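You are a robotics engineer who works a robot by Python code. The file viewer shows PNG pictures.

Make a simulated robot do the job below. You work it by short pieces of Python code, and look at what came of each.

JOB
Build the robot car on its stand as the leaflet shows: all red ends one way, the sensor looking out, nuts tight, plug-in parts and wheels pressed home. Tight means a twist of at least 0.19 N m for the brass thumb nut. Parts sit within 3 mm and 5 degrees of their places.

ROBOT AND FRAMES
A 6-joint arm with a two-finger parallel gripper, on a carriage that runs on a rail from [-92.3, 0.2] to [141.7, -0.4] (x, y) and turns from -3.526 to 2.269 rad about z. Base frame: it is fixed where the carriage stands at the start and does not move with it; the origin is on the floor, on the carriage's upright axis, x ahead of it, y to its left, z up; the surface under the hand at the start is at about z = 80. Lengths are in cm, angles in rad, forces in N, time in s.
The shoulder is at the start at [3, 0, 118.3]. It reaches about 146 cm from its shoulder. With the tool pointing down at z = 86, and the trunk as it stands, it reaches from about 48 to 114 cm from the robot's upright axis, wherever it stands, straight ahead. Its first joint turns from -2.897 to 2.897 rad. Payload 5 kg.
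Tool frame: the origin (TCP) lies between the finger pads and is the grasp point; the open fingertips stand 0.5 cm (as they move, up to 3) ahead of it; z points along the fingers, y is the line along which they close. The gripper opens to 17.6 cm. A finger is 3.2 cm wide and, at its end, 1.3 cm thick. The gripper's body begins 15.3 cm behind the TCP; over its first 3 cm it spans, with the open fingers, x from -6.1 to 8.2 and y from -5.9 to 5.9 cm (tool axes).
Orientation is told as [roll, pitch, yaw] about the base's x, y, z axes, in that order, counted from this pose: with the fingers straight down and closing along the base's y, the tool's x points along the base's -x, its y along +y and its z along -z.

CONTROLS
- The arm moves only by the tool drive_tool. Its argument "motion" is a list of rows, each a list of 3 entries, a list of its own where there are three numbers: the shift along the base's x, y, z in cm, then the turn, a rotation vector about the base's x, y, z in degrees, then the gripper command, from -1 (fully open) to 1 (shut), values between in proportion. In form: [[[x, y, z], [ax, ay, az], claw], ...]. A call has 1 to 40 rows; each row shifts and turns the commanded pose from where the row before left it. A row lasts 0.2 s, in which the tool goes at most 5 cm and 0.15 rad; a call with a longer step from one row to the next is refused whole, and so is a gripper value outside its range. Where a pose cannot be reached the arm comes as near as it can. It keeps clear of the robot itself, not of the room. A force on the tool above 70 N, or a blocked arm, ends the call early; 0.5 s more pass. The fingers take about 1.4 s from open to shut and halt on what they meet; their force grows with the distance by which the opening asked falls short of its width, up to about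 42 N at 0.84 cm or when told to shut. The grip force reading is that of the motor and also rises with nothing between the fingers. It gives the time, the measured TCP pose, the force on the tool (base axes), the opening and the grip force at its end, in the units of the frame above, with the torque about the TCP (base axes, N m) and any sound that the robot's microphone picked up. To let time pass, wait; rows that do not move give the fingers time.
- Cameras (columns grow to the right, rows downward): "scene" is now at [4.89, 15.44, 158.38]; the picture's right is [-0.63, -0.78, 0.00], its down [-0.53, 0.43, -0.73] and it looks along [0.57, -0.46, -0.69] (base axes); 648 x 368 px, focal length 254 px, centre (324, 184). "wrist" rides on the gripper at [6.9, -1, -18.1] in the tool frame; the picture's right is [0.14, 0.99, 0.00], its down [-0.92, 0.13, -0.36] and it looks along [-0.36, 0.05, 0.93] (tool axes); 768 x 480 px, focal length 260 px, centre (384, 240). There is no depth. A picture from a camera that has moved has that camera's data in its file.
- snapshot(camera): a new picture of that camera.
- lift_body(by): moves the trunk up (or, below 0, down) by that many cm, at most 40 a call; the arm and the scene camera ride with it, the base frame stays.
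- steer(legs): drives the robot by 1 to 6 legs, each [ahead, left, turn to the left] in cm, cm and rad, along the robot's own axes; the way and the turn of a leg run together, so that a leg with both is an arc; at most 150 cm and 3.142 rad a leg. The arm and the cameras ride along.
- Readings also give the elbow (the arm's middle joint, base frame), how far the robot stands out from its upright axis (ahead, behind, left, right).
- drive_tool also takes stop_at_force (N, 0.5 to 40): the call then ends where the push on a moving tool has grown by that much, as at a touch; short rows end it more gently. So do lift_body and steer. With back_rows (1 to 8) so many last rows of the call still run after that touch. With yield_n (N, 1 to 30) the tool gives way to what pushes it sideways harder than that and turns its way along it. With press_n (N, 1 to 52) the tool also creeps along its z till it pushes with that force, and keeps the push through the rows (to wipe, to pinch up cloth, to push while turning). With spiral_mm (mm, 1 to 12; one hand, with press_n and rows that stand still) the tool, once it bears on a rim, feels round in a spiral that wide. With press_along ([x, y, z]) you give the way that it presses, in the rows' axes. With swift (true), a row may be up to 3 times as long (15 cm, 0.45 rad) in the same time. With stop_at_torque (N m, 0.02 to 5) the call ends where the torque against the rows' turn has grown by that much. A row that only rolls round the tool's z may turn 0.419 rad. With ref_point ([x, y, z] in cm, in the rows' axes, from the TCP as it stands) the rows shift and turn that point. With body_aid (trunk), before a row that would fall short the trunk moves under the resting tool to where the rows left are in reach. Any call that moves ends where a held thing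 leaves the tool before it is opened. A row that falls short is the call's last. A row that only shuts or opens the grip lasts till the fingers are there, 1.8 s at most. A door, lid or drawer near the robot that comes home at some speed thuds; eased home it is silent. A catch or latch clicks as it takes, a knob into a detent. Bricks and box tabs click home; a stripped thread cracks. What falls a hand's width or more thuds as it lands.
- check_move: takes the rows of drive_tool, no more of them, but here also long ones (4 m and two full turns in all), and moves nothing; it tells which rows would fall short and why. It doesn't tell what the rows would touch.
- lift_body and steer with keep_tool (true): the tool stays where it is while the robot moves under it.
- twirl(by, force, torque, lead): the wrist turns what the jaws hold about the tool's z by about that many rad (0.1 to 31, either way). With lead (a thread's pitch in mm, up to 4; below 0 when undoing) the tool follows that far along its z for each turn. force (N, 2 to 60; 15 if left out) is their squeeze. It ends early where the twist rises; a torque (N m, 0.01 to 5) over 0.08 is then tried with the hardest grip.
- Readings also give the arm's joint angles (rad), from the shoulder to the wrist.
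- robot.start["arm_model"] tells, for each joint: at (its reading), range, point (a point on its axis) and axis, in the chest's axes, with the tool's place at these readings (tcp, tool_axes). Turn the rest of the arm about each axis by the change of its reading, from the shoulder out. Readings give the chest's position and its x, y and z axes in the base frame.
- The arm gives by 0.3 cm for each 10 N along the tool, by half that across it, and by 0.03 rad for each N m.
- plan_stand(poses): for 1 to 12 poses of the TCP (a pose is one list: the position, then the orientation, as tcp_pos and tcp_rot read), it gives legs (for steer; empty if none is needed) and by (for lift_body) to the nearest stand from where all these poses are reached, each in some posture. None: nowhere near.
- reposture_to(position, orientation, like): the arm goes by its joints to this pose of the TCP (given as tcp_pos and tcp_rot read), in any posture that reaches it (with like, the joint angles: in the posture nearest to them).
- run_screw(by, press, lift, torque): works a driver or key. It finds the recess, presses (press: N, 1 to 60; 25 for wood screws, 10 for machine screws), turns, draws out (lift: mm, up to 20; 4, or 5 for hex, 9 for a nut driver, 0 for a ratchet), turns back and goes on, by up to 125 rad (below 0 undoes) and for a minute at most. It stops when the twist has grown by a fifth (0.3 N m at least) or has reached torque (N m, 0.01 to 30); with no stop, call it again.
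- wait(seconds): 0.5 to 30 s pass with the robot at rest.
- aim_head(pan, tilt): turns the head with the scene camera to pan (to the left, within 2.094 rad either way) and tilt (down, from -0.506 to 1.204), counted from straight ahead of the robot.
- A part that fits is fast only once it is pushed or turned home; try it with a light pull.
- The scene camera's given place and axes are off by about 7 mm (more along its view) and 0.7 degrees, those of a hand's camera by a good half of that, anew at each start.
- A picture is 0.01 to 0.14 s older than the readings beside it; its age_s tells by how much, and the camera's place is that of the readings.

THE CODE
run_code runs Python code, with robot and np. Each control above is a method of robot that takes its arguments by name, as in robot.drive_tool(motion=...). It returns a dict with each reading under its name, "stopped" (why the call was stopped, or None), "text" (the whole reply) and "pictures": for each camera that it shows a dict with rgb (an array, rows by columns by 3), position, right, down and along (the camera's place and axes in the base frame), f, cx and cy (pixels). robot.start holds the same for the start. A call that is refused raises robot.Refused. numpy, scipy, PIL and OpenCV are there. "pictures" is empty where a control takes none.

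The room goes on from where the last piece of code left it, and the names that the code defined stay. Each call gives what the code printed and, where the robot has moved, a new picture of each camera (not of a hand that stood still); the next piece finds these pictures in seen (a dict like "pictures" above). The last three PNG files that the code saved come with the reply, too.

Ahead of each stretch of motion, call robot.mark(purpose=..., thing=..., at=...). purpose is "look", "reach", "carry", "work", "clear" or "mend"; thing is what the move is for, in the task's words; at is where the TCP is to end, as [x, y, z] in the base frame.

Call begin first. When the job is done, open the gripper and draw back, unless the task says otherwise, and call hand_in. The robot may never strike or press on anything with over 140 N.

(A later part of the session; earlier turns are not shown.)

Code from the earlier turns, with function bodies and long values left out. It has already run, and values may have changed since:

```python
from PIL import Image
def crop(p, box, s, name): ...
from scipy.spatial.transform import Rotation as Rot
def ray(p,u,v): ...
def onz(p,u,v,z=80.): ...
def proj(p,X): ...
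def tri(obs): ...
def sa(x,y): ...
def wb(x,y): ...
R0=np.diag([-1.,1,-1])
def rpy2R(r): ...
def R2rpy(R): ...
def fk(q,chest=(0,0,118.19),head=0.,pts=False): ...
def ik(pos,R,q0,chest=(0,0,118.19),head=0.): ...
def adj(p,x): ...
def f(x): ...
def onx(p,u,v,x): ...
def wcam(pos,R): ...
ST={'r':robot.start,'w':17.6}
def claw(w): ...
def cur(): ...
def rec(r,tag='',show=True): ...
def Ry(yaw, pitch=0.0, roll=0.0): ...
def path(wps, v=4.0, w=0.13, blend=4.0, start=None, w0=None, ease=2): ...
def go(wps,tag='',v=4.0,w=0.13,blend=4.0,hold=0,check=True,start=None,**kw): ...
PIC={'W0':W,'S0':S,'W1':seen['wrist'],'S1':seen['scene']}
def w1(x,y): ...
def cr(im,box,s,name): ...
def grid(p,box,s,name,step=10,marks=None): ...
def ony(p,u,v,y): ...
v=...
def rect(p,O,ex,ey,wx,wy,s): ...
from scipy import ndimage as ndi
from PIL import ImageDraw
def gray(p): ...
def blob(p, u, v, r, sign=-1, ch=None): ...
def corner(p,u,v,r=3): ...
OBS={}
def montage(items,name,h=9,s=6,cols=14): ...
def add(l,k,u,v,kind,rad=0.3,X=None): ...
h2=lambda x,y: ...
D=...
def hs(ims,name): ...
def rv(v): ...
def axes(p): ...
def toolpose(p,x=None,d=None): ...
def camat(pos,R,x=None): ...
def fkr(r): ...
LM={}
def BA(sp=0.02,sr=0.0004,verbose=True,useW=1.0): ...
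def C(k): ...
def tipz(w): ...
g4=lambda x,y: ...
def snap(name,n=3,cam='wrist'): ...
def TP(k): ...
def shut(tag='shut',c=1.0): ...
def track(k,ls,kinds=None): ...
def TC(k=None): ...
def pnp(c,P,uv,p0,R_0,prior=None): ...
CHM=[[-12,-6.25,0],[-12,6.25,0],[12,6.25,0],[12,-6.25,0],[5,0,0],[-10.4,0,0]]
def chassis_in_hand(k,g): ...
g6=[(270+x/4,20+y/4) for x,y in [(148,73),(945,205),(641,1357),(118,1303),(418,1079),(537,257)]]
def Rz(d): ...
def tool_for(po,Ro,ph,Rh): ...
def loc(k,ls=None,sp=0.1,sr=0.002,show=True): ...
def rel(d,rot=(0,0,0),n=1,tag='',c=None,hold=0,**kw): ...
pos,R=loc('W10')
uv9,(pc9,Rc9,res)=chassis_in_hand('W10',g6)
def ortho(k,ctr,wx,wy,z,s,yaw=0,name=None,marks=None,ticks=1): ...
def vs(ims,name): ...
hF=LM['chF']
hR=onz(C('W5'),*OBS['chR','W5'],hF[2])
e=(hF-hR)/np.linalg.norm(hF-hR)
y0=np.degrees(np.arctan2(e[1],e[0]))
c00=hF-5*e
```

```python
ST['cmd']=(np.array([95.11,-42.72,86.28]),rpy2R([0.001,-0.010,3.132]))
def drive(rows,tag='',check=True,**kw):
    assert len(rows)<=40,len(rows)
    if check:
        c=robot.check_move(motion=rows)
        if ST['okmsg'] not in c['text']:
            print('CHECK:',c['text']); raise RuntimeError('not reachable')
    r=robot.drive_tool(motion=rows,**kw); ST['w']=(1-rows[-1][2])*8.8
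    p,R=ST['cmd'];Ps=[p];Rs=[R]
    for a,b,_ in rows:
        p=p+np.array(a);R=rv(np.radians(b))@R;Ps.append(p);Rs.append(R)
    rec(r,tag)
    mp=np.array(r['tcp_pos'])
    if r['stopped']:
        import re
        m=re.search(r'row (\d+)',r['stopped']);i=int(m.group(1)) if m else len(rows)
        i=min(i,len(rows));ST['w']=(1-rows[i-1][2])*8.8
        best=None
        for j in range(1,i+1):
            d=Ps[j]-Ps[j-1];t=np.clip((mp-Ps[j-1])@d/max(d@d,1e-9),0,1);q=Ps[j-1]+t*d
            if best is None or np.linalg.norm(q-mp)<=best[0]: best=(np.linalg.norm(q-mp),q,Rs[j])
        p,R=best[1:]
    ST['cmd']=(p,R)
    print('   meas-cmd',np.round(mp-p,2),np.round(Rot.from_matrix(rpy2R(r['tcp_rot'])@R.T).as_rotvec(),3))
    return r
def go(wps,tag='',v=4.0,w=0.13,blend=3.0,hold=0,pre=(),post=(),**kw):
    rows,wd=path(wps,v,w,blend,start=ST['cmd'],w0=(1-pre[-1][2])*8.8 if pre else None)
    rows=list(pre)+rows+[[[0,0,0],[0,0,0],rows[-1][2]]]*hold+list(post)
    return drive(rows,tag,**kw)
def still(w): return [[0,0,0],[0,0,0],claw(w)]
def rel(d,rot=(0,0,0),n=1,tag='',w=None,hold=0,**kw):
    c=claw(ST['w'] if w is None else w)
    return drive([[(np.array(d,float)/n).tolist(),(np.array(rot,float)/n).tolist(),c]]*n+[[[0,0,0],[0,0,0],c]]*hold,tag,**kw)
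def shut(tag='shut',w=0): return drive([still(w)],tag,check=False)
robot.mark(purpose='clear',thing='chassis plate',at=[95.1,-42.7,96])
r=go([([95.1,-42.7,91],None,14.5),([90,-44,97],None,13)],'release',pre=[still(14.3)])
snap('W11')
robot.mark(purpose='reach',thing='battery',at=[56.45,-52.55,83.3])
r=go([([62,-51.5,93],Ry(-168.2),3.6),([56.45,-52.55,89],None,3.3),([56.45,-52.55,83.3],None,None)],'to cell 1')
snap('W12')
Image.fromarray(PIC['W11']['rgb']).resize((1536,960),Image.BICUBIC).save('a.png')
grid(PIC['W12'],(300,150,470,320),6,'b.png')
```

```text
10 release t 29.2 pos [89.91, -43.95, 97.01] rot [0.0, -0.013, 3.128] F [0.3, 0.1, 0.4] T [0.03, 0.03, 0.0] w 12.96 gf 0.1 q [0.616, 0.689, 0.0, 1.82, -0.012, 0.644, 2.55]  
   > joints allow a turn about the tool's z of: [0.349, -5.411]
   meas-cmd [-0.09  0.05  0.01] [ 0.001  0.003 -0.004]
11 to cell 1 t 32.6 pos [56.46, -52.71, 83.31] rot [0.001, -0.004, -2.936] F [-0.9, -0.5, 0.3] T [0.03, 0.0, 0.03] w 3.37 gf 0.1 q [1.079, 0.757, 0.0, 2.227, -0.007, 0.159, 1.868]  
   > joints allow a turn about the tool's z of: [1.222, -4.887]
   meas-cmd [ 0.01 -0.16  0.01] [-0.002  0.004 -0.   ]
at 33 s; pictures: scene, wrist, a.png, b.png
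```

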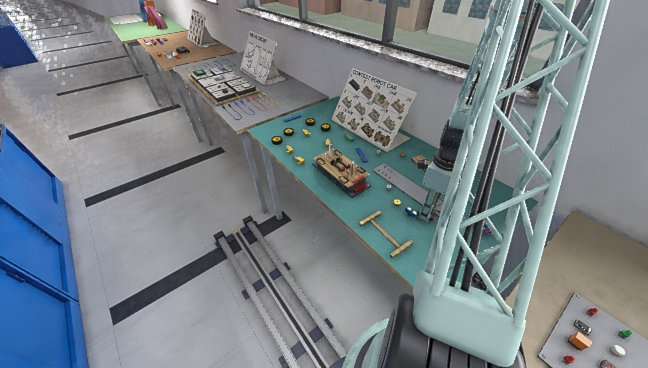

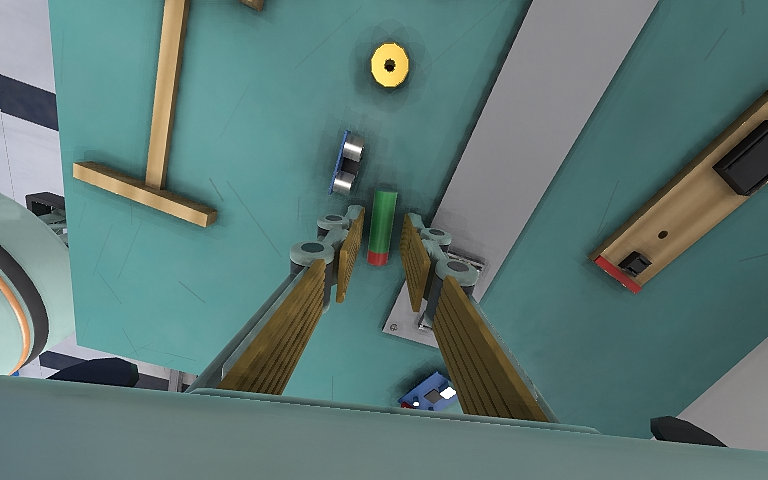

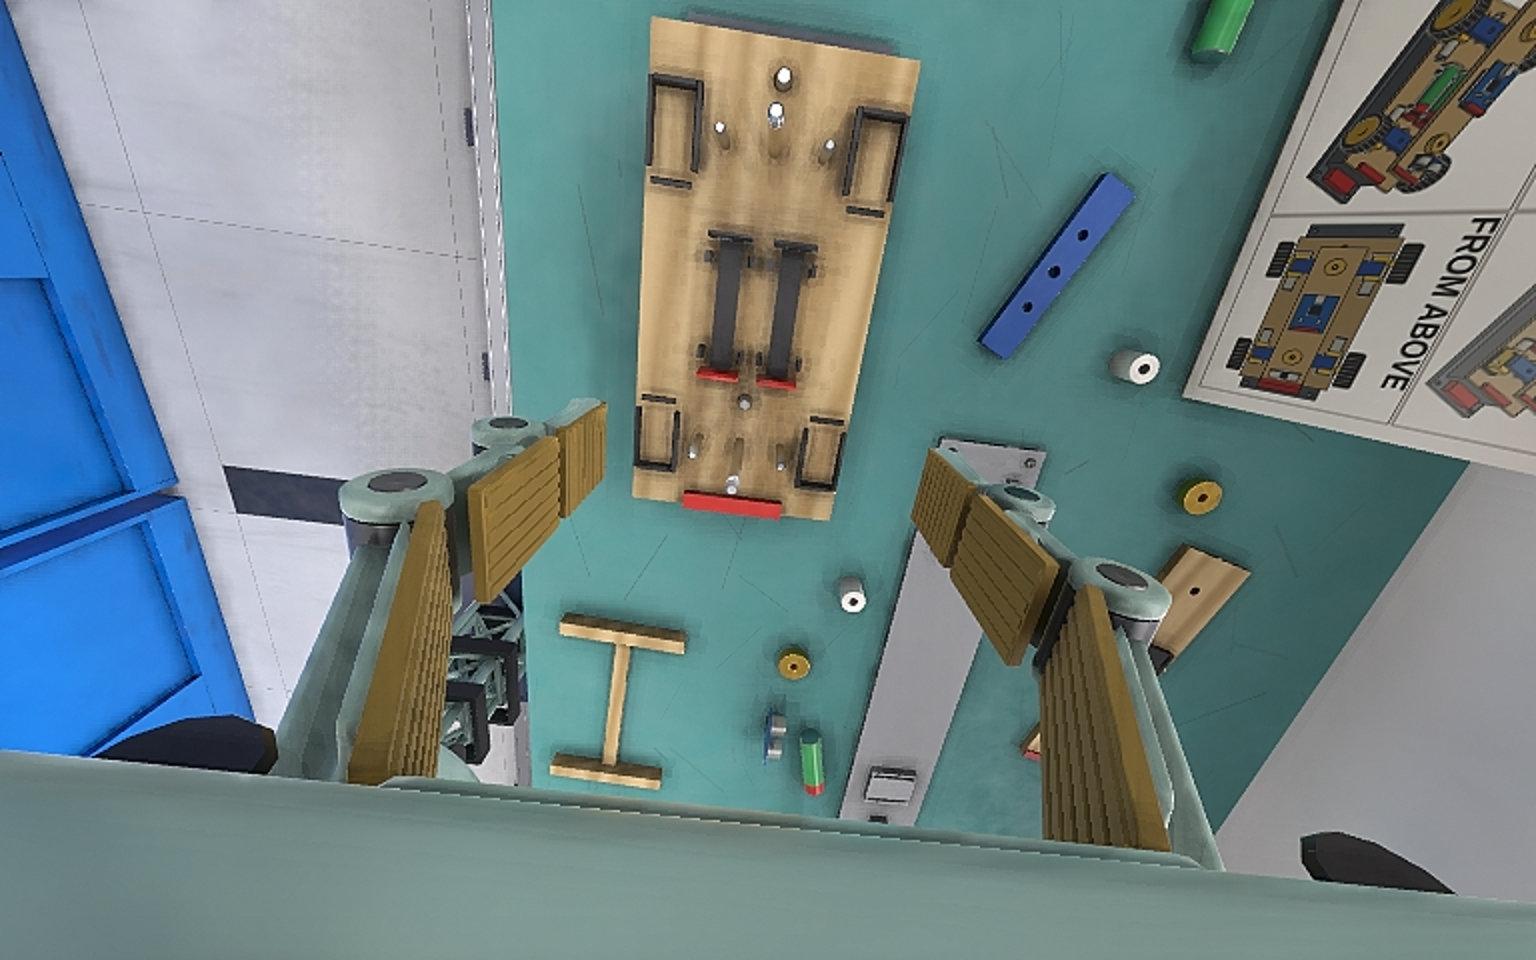

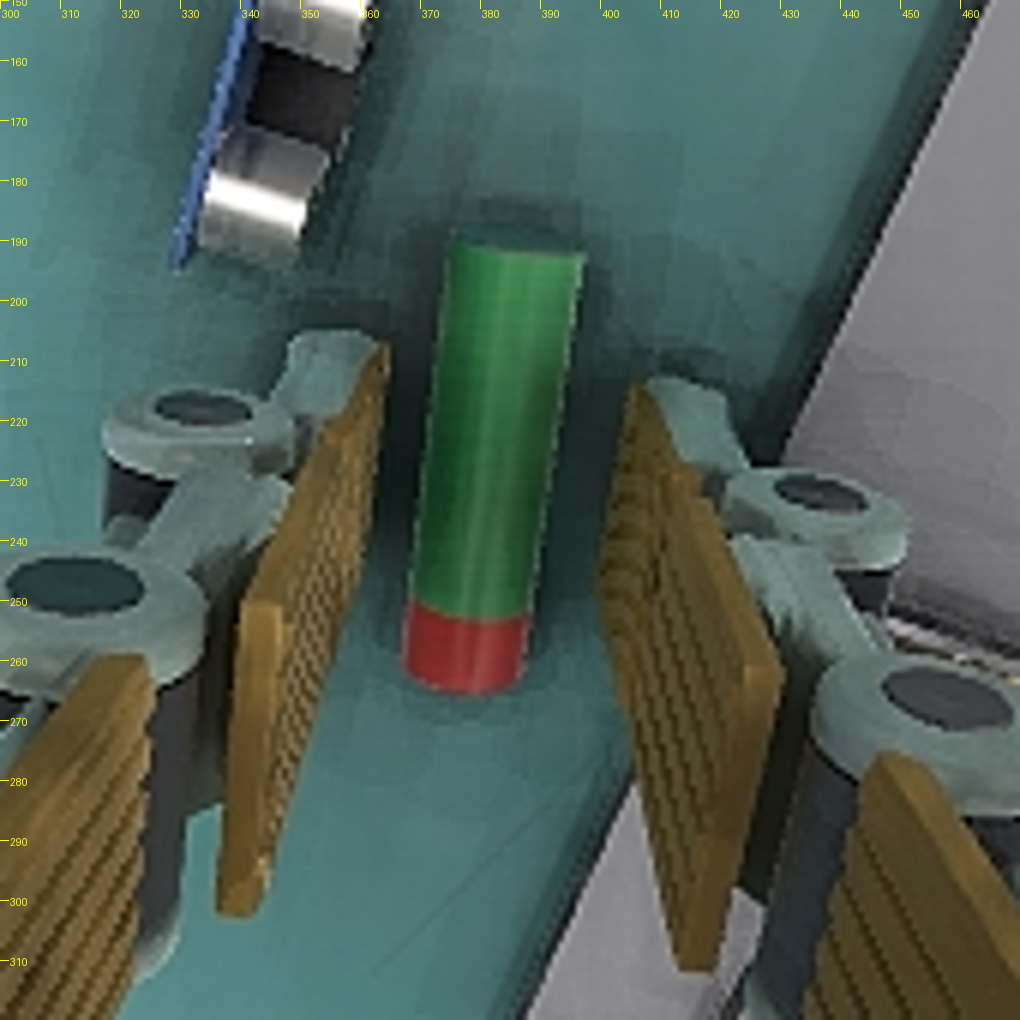

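```python
r=shut();snap('W13')
it=track('W11',['b1a','b1b','b1m','sp1','sp2','nut1','nut2','dkR','pinF','pinR'])
it+=track('W12',['dkF']);OBS['nut1','W12']=blob(PIC['W12'],390,65.5,5.5);it.append(('nut1',PIC['W12'],*OBS['nut1','W12']))
for k,g in [('W11',[h2(651,15),h2(921,61),h2(828,520),h2(633,497)]),('W10',g6[:4])]:
    for n_,a in zip(['cRL','cRR','cFR','cFL'],g): it.append(add(n_,k,*a,'c'))
it+=track('W10',['pinF','pinR'])
montage(it,'a.png')
BA(sp=0.1,sr=0.0018)
for l in ['cRL','cRR','cFR','cFL','pinF','pinR']: print(l,LM[l])
def cyl(c,p,R,r,L):
    # outline polylines of a cylinder along local x
    t=np.linspace(0,2*np.pi,25);out=[]
    for x in (-L/2,L/2): out.append(proj(c,np.c_[np.full(25,x),r*np.cos(t),r*np.sin(t)]@R.T+p))
    v=R.T@(c['position']-p);a=np.arctan2(v[2],v[1]);b=np.arccos(r/np.hypot(v[1],v[2]))
    for s in (a+b,a-b): out.append(proj(c,np.array([[x,r*np.cos(s),r*np.sin(s)] for x in (-L/2,L/2)])@R.T+p))
    return out
grid(PIC['W13'],(345,180,425,275),11,'b.png',marks=cyl(TC(),np.array([0,0,2.38]),np.eye(3),0.91,6.5))
```

```text
12 shut t 33.6 pos [56.47, -52.69, 83.31] rot [0.0, -0.003, -2.938] F [-0.4, -0.5, -0.1] T [-0.02, 0.01, 0.04] w 1.79 gf 41.9 q [1.079, 0.757, 0.0, 2.227, -0.007, 0.159, 1.868]  
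   > mean force: [-0.11, -0.17, 0.08]
   > joints allow a turn about the tool's z of: [1.222, -4.887]
   meas-cmd [ 0.02 -0.14  0.01] [-0.001  0.003 -0.002]
cost 83.13919424731125 img rms 0.09335275398402373 finger [-0.   0.2 -0.   0.2  0.1 -0.6  0.  -0.1  0.1  0.1  0.1 -0.   0.   0.2 -0.  -0.1  0.1  0.1 -0.   0.1  0.   0.  -0.2 -0.  -0.1  0. ]
Rw [-0.01  -0.023  0.149] Rg [-0.073  0.088  0.149] pg [-0.039  0.054  0.024] 
Rt [-0.062 -0.073 -0.324] [0.051 0.064 0.058] pt [0.191 0.115 0.042] [0.036 0.025 0.078] [-0.014  0.004  0.029]
tips [(17.6, np.float64(0.49), np.float64(-0.0)), (8.96, np.float64(2.78), np.float64(0.01)), (15.6, np.float64(1.3), np.float64(0.03)), (0.0, np.float64(2.53), np.float64(0.0))]
{'W0': ([-0.02, 0.04, -0.01], [0.07, 0.04, -0.05]), 'W1': ([0.07, 0.03, 0.04], [-0.0, -0.01, -0.03]), 'W10': ([0.02, 0.04, 0.13], [0.03, -0.01, 0.0]), 'W11': ([0.03, -0.02, 0.05], [-0.05, 0.07, -0.0]), 'W12': ([0.02, -0.0, -0.01], [0.01, 0.0, -0.02]), 'W2': ([0.02, 0.03, -0.09], [0.02, -0.08, -0.08]), 'W3': ([-0.01, 0.06, -0.03], [-0.01, -0.03, 0.01]), 'W4': ([-0.07, -0.08, -0.0], [-0.03, 0.02, -0.0]), 'W5': ([-0.02, -0.11, 0.03], [-0.03, -0.02, 0.01]), 'W7': ([0.0, -0.12, -0.01], [-0.08, -0.02, 0.02]), 'W8': ([-0.08, 0.08, -0.07], [0.01, 0.03, 0.01]), 'W9': ([0.03, 0.01, -0.02], [0.05, -0.06, 0.01])}
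cRL [107.063 -36.622  85.537]
cRR [106.943 -48.832  85.812]
cFR [ 83.294 -48.846  85.534]
cFL [ 83.169 -36.461  85.309]
pinF [ 90.096 -42.77   86.094]
pinR [105.522 -42.795  86.089]
at 34 s; pictures: scene, wrist, a.png, b.png
```

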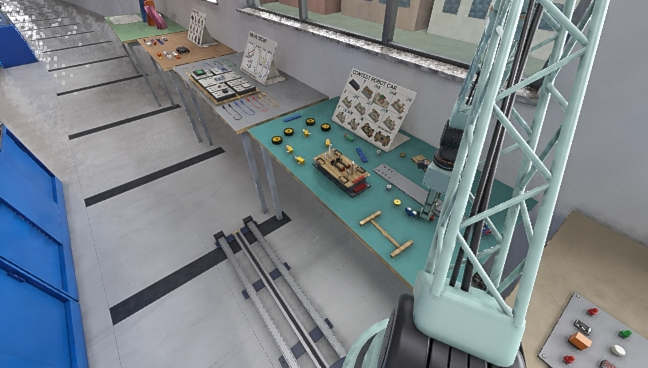

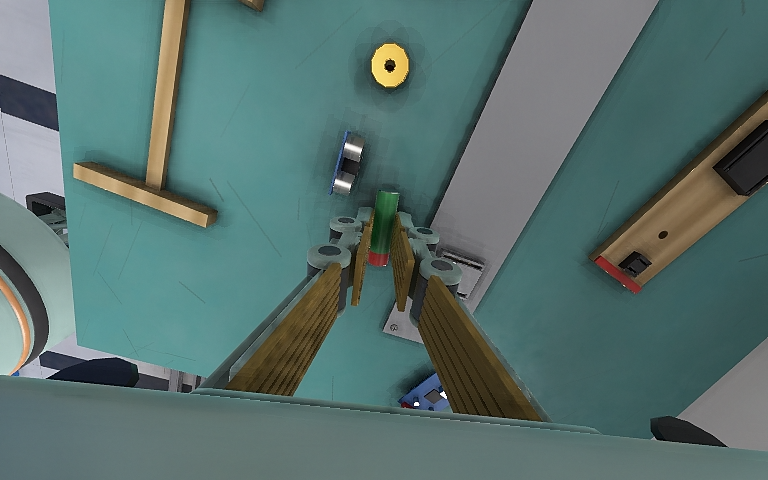

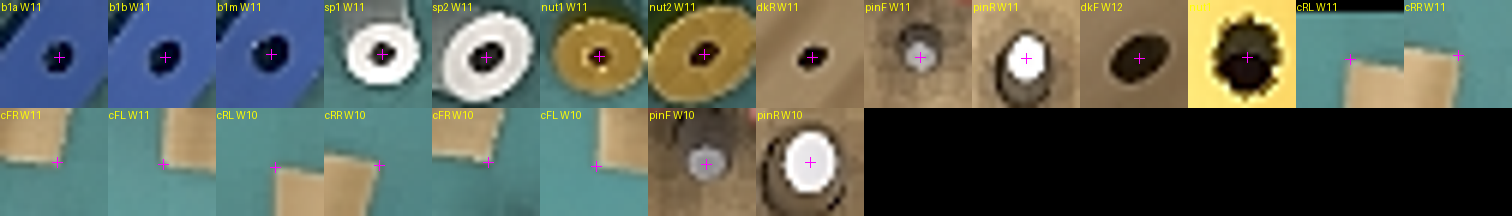

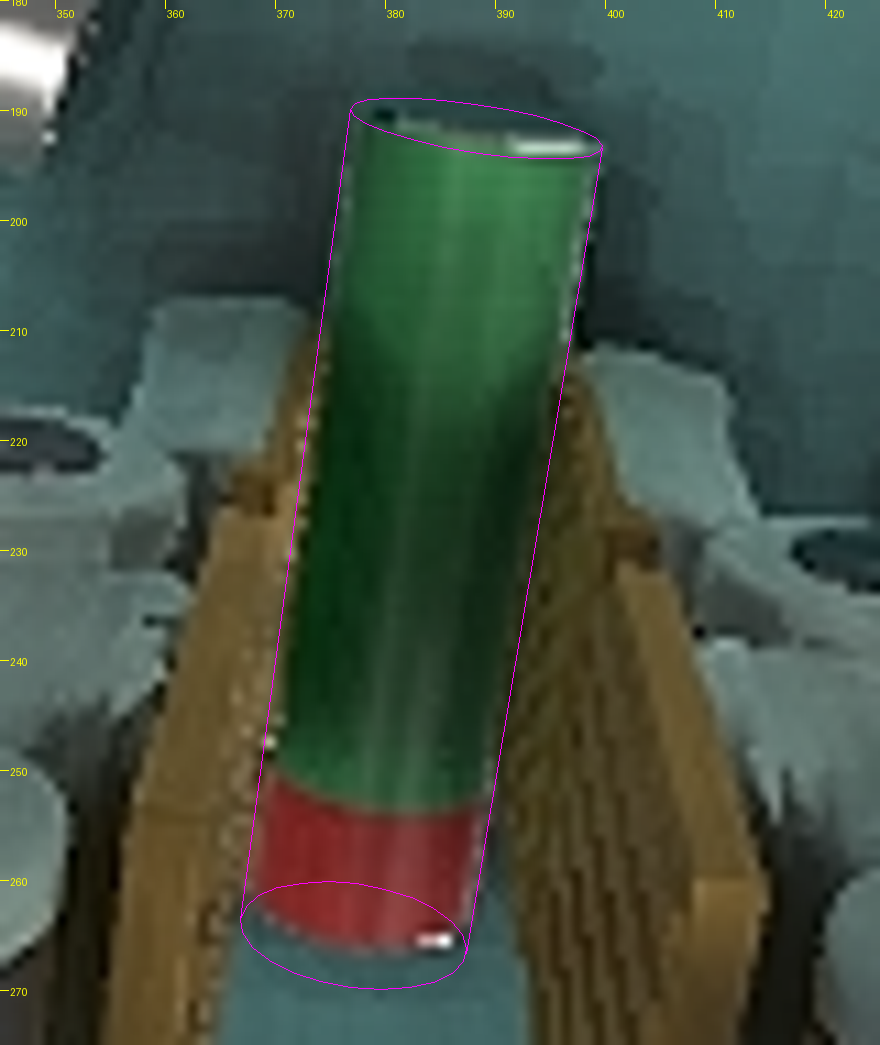

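```python
print(TP('W12')[0],R2rpy(TP('W12')[1]))
c=TC('W13')
# top line of the cell: profile along tool x
def prof(c,P0,P1,n=200):
    P=np.linspace(P0,P1,n);uv=proj(c,P)
    return P,np.array([ndi.map_coordinates(np.asarray(c['rgb'],float)[...,i],[uv[:,1]-.5,uv[:,0]-.5],order=1) for i in range(3)]).T
import matplotlib;matplotlib.use('Agg');import matplotlib.pyplot as plt
fig,ax=plt.subplots(4,1,figsize=(14,12))
P,v=prof(c,[-4,0,1.5],[4,0,1.5]);[ax[0].plot(P[:,0],v[:,i],'rgb'[i]) for i in range(3)]
e=Rz(11.8)[:,0];b0=np.array([56.46,-52.52,81.83])
for a,k in zip(ax[1:],['W0','W4','W12']):
    P,v=prof(C(k),b0-4*e,b0+4*e);[a.plot((P-b0)@e,v[:,i],'rgb'[i]) for i in range(3)];a.set_title(k)
for a in ax: a.set_xticks(np.arange(-4,4.1,0.25));a.grid()
plt.tight_layout();plt.savefig('a.png');plt.close()
hs([grid(PIC['W0'],(370,85,400,145),12,None),grid(PIC['W1'],(285,255,315,297),16,None),grid(PIC['W2'],(305,240,345,272),16,None)],'b.png')
```

```text
[ 56.372 -52.706  83.34 ] [ 0.    -0.001 -2.936]
Traceback (most recent call last):
  File "code29", line 8, in <module>
    import matplotlib;matplotlib.use('Agg');import matplotlib.pyplot as plt
    ^^^^^^^^^^^^^^^^^
ModuleNotFoundError: No module named 'matplotlib'
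at 34 s; pictures: none, as the robot has not moved
```

```python
def edges(t,v,n=4):
    g=np.linalg.norm(np.gradient(ndi.gaussian_filter1d(v,1.5,axis=0),axis=0),axis=1)
    pk=[i for i in range(1,len(g)-1) if g[i]>=g[i-1] and g[i]>g[i+1]];pk=sorted(sorted(pk,key=lambda i:-g[i])[:n])
    return [(round(float(t[i]),2),round(float(g[i]),1)) for i in pk]
P,v=prof(c,[-4,0,1.5],[4,0,1.5],400);print('hand',edges(P[:,0],v))
e=Rz(11.8)[:,0];b0=np.array([56.46,-52.52,81.83])
for k in ['W0','W4','W5','W12']:
    P,v=prof(C(k),b0-4*e,b0+4*e,400);print(k,edges((P-b0)@e,v))
hs([grid(PIC['W0'],(370,85,400,145),12,None),grid(PIC['W1'],(285,255,315,297),16,None),grid(PIC['W2'],(305,240,345,272),16,None)],'b.png')
hF=LM['chF'];R_=Rz(y0)
for k in ['W4','W5']:
  for yy in (-1.6,1.6):
    P,v=prof(C(k),c00+R_@[-4.2,yy,0.15],c00+R_@[5,yy,0.15],400);print(k,yy,edges((P-c00)@R_[:,0],v,6))
```

```text
hand [(-2.98, 6.8), (-2.9, 7.6), (-1.79, 7.3), (3.38, 11.6)]
W0 [(-3.18, 24.0), (-3.04, 18.8), (-1.91, 8.4), (3.12, 11.0)]
W4 [(-3.06, 14.5), (-2.98, 11.2), (-1.87, 13.3), (3.26, 21.5)]
W5 [(-3.04, 16.4), (-1.85, 18.4), (3.24, 10.9), (3.36, 7.7)]
W12 [(-2.98, 8.1), (-1.85, 8.4), (3.24, 12.3), (3.84, 5.6)]
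W4 -1.6 [(-3.62, 11.9), (-3.46, 8.3), (-3.25, 13.1), (3.82, 17.0), (4.08, 7.9), (4.79, 7.9)]
W4 1.6 [(-4.13, 6.5), (-3.62, 9.0), (-3.25, 15.7), (3.82, 7.7), (4.05, 11.2), (4.29, 8.2)]
W5 -1.6 [(-4.11, 6.4), (-3.99, 5.7), (-3.62, 16.5), (4.17, 18.1), (4.45, 10.0), (4.63, 6.3)]
W5 1.6 [(-4.11, 5.8), (-3.97, 6.3), (-3.62, 13.3), (-3.09, 13.9), (4.19, 16.0), (4.61, 6.7)]
at 34 s; pictures: b.png
```

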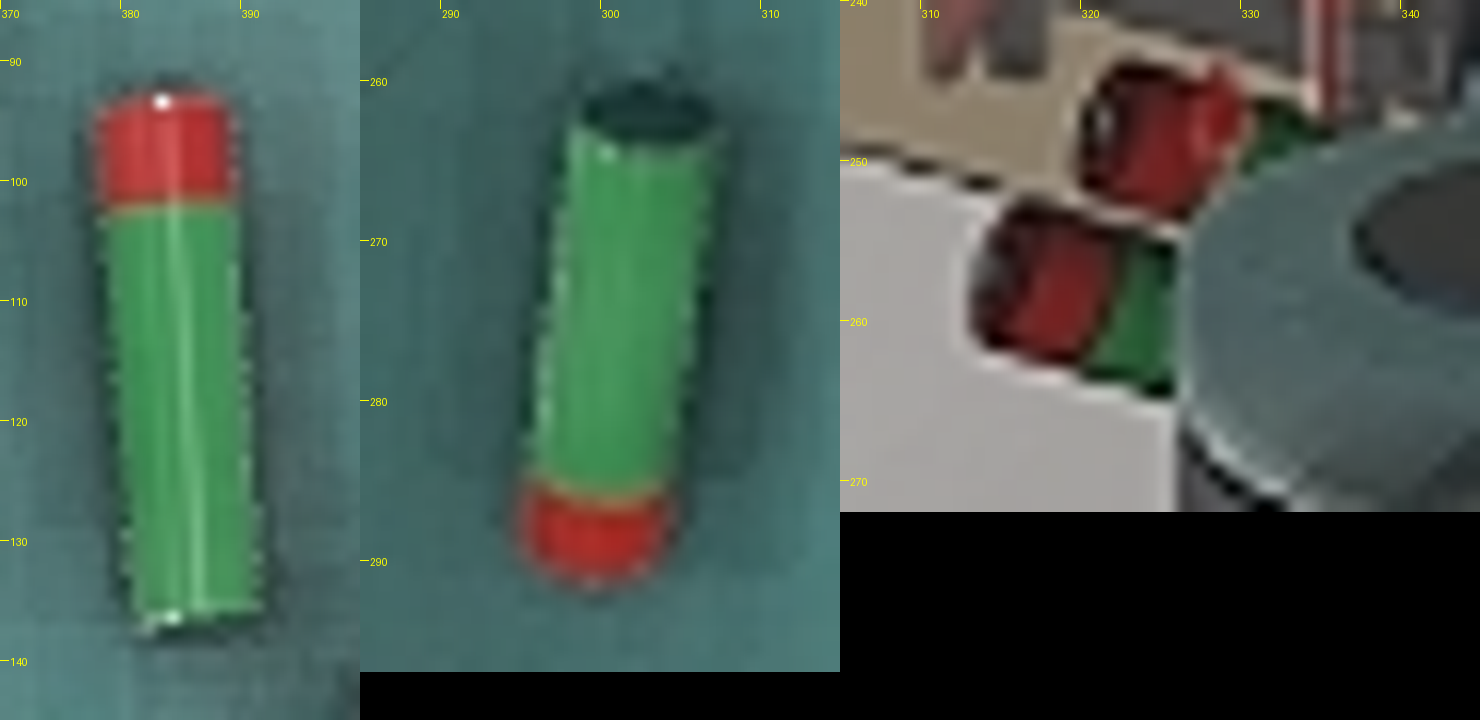

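```python
CH=dict(p=np.array([95.12,-42.74,85.25]),yaw=179.9)
def ch(x,y=0,z=0): return CH['p']+Rz(CH['yaw'])@np.array([x,y,z],float)
mk=[np.array([[-12,-6.25],[-12,6.25],[12,6.25],[12,-6.25],[-12,-6.25]])]+[(sx*7.5,y) for sx in (-1,1) for y in (-2.4,0,2.4)]
ortho('W11',CH['p'],26,14,CH['p'][2],60,CH['yaw'],'a.png',mk)
robot.mark(purpose='carry',thing='battery',at=ch(0.15,1.6,3.45).tolist())
Rb=Ry(CH['yaw']-360)
r=go([([56.6,-52.5,89],None,None),([80,-48,98],Rb,None),(ch(0.5,1.6,12.5),None,None),(ch(0.15,1.6,5.6),None,None)],'cell 1 over holder')
snap('W14')
grid(PIC['W14'],(270,40,500,380),4,'b.png')
```

```text
13 cell 1 over holder t 37.2 pos [95.02, -44.45, 90.91] rot [0.0, 0.0, 3.136] F [1.0, 0.0, -1.0] T [0.01, -0.01, 0.05] w 1.79 gf 41.4 q [0.586, 0.799, 0.0, 1.737, -0.002, 0.607, 2.564]  
   > joints allow a turn about the tool's z of: [0.349, -5.585]
   meas-cmd [ 0.05 -0.11  0.06] [-0.     0.    -0.004]
at 37 s; pictures: scene, wrist, a.png, b.png
```

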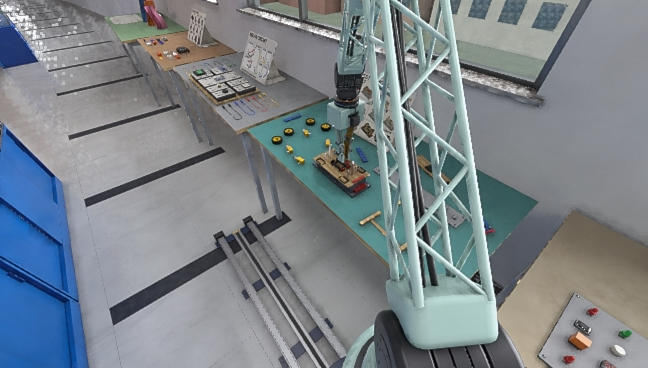

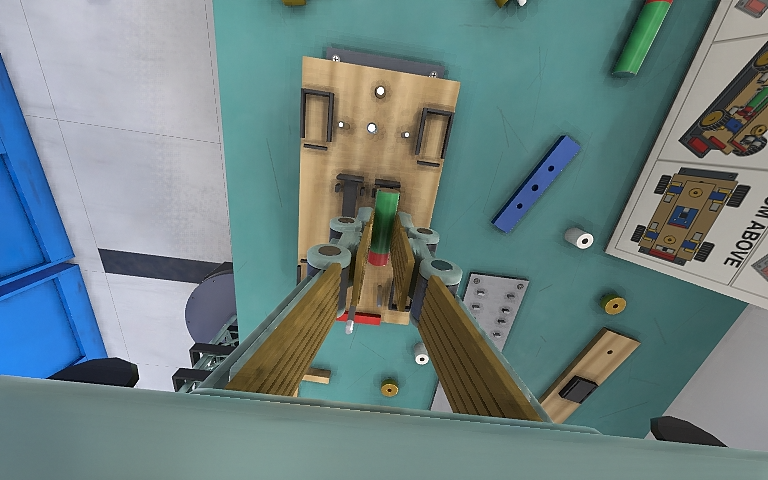

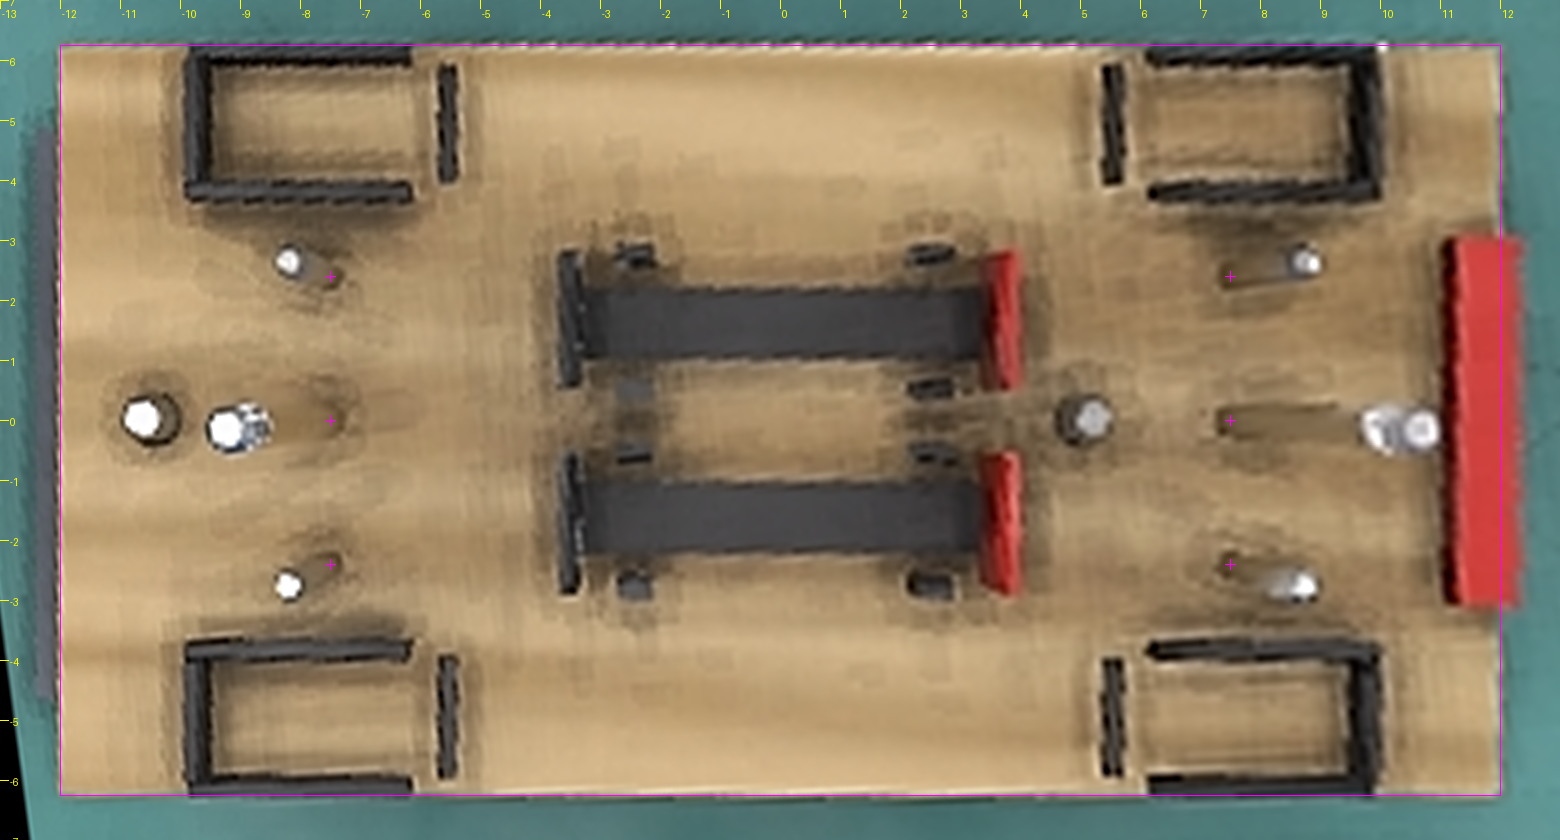

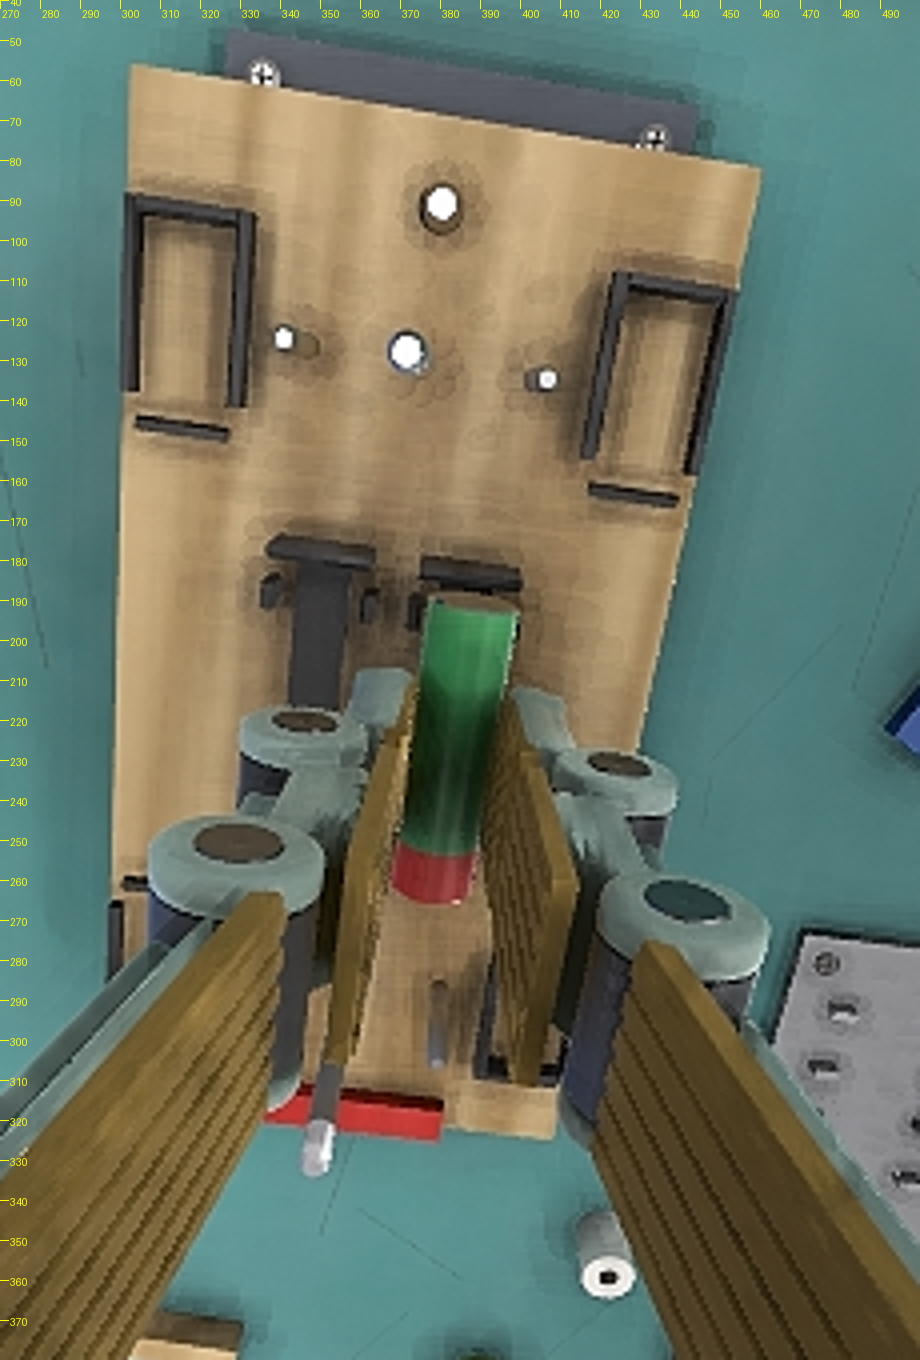

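```python
for l,x,y,z,rad in [('stR',-7.5,0,7.3,.25),('stF',7.5,0,7.3,.25),('gRL',-7.5,-2.4,3.35,.17),('gRR',-7.5,2.4,3.35,.17),('gFL',7.5,-2.4,3.35,.17),('gFR',7.5,2.4,3.35,.17)]:
    LM[l]=ch(x,y,z);D[l]=('b',rad,{})
for l in ['cRL','cRR','cFR','cFL']: D[l]=('c',0,{})
it=track('W14',['b1a','b1b','b1m','sp1','sp2','nut1','nut2','dkR','pinR']);loc('W14')
it+=track('W14',['stR','gRL','gRR','cRL','cRR'])+track('W11',['stR','gRL','gRR'])
montage(it,'a.png')
BA(sp=0.1,sr=0.0018,verbose=False)
for l in ['stR','gRL','gRR']: print(l,LM[l],Rz(CH['yaw']).T@(LM[l]-CH['p']))
pos,R=TP('W14');print(pos,R2rpy(R),'cmd',ST['cmd'][0],R2rpy(ST['cmd'][1]))
print('cell in chassis frame',Rz(CH['yaw']).T@(pos+R@[0.15,0,2.4]-CH['p']))
ortho('W14',CH['p'],26,14,CH['p'][2],60,CH['yaw'],'b.png',mk)
```

```text
W14 loc [ 95.11  -44.385  91.003] [ 0.001 -0.001  3.135] res [ 0.1  0.  -0.   0.   0.   0.   0.1  0.1  0.  -0.1 -0.1 -0.1 -0.  -0.  -0.  -0.  -0.1 -0. ]
stR [102.62  -42.747  92.594] [-7.5   -0.006  7.344]
gRL [102.629 -40.363  88.727] [-7.505 -2.39   3.477]
gRR [102.623 -45.151  88.683] [-7.507  2.398  3.433]
[ 95.089 -44.392  90.996] [ 0.001 -0.     3.136] cmd [ 94.967 -44.34   90.85 ] [0.   0.   3.14]
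cell in chassis frame [-0.12   1.655  3.346]
at 37 s; pictures: a.png, b.png
```

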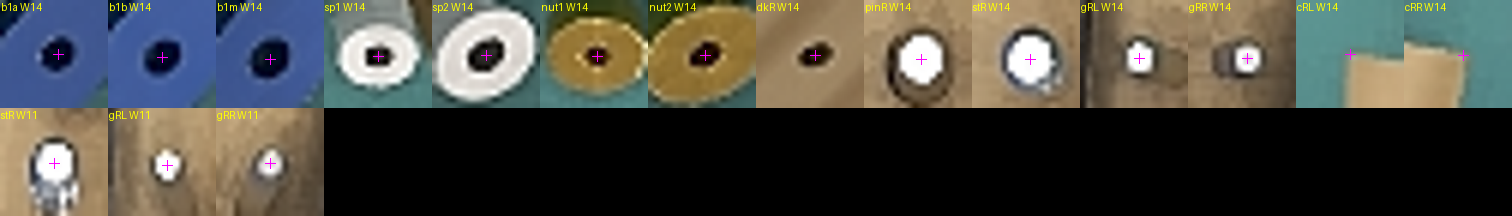

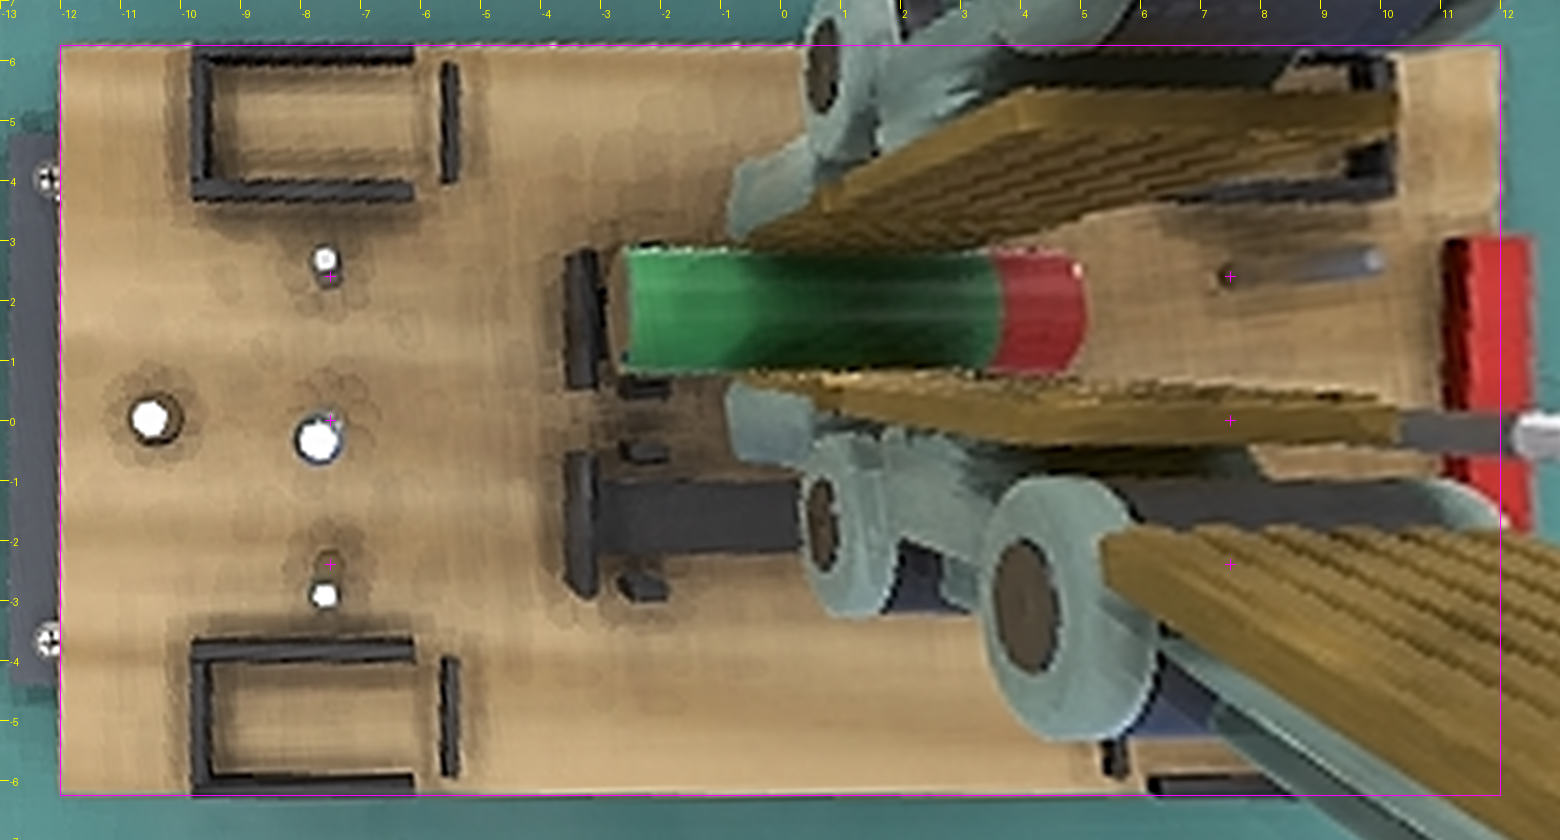

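```python
def sync(k,a=1.0,b=0.5):
    pos,R=TP(k);p,Rc=ST['cmd']
    d=Rot.from_matrix(R@Rc.T).as_rotvec();print('   sync',np.round(pos-p,3),np.round(d,4))
    ST['cmd']=(p+a*(pos-p),rv(b*d)@Rc)
sync('W14')
r=go([(ch(0.15,1.6,5.3),Rb,None),(ch(0.15,1.6,2.8),None,None)],'insert cell 1',v=0.35,blend=0.1,stop_at_force=14)
snap('W15');track('W15',['b1a','b1b','b1m','sp1','sp2','nut2','dkR','pinR','stR','gRL','gRR']);pos,R=loc('W15')
print('cell in chassis frame',Rz(CH['yaw']).T@(pos+R@[0.15,0,2.4]-CH['p']))
grid(PIC['W15'],(330,170,440,290),9,'a.png')
```

```text
sync [ 0.121 -0.052  0.146] [-0.001  0.001 -0.004]
14 insert cell 1 t 39.7 pos [95.02, -44.32, 89.21] rot [0.002, 0.0, 3.136] F [4.3, -2.5, 0.8] T [-0.01, -0.15, 0.13] w 1.76 gf 42.1 q [0.586, 0.819, 0.0, 1.744, -0.003, 0.578, 2.566] STOP stopped in row 10: the force on the tool changed by as much as was asked; the commanded pose now lies on the row's line, as far along as the tool got
   > joints allow a turn about the tool's z of: [0.349, -5.585]
   > heard: snap
   > stopped in row 10: the force on the tool changed by as much as was asked; the commanded pose now lies on the row's line, as far along as the tool got
   meas-cmd [0.05 0.02 0.  ] [-0.002  0.    -0.004]
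W15 loc [ 95.022 -44.301  89.152] [ 0.003 -0.001  3.136] res [-0.   0.1  0.   0.1  0.   0.2  0.2 -0.1  0.   0.1 -0.  -0.  -0.1 -0.2 -0.1  0.6 -0.1 -0.2 -0.  -0.1  0.1 -0.4]
cell in chassis frame [-0.051  1.569  1.501]
at 40 s; pictures: scene, wrist, a.png
```

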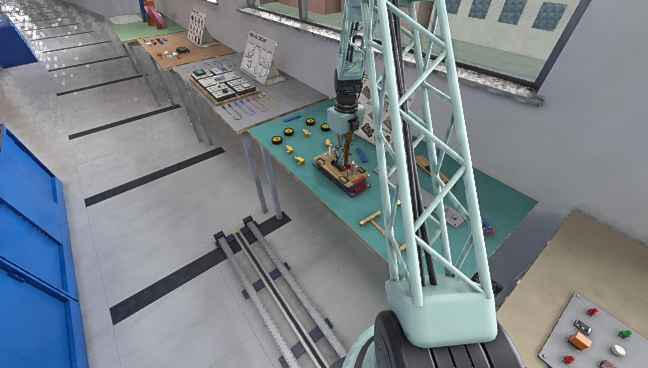

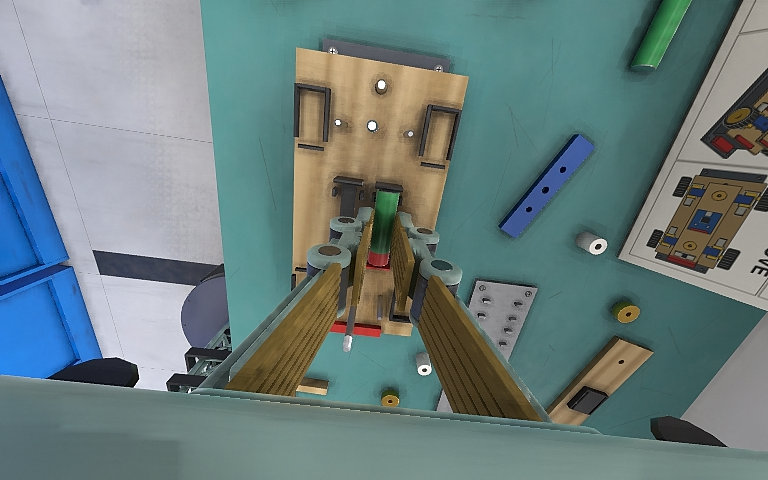

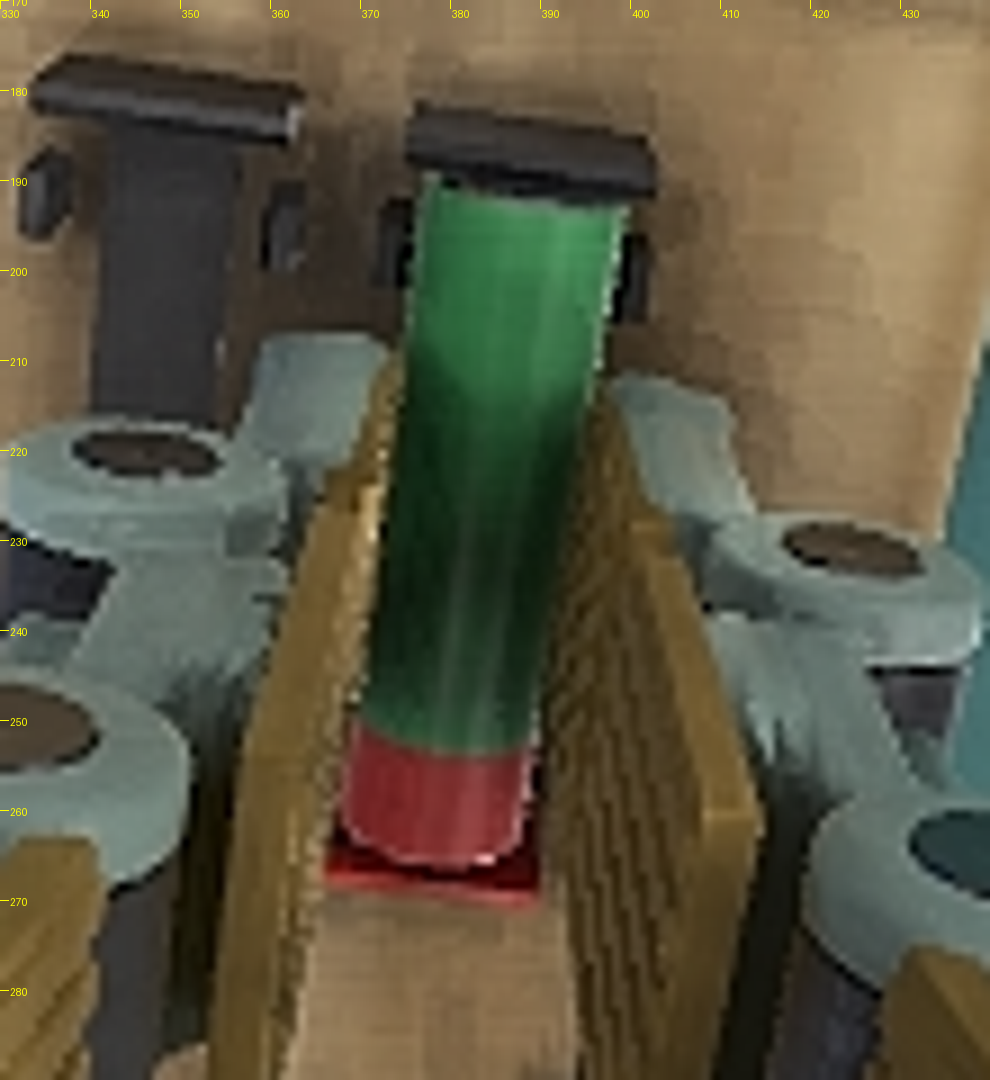

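```python
robot.mark(purpose='work',thing='battery',at=ch(0.15,1.6,3.6).tolist())
def press(F,n=4,tag='press',w=None,**kw):
    r=robot.drive_tool(motion=[still(ST['w'] if w is None else w)]*n,press_n=F,**kw);rec(r,tag);return r
r=press(20,4)
snap('W16');track('W16',['b1a','b1b','b1m','sp1','sp2','nut2','dkR','pinR','stR','gRL','gRR']);pos,R=loc('W16')
print('cell in chassis frame',Rz(CH['yaw']).T@(pos+R@[0.15,0,2.4]-CH['p']))
grid(PIC['W16'],(330,170,440,290),9,'a.png')
```

```text
15 press t 40.6 pos [95.01, -44.31, 89.19] rot [0.002, 0.0, 3.137] F [5.7, -1.5, 20.1] T [0.0, 0.11, -0.02] w 1.76 gf 41.5 q [0.586, 0.82, 0.0, 1.742, -0.005, 0.578, 2.567]  
   > mean force: [5.44, -1.52, 14.49]
   > joints allow a turn about the tool's z of: [0.349, -5.585]
W16 loc [ 95.018 -44.292  89.142] [ 0.004 -0.001  3.135] res [ 0.   0.2  0.   0.   0.1  0.3  0.2 -0.   0.   0.  -0.1  0.1 -0.1 -0.2 -0.1  0.6 -0.1 -0.1  0.  -0.1  0.  -0.3]
cell in chassis frame [-0.048  1.563  1.491]
at 41 s; pictures: scene, wrist, a.png
```

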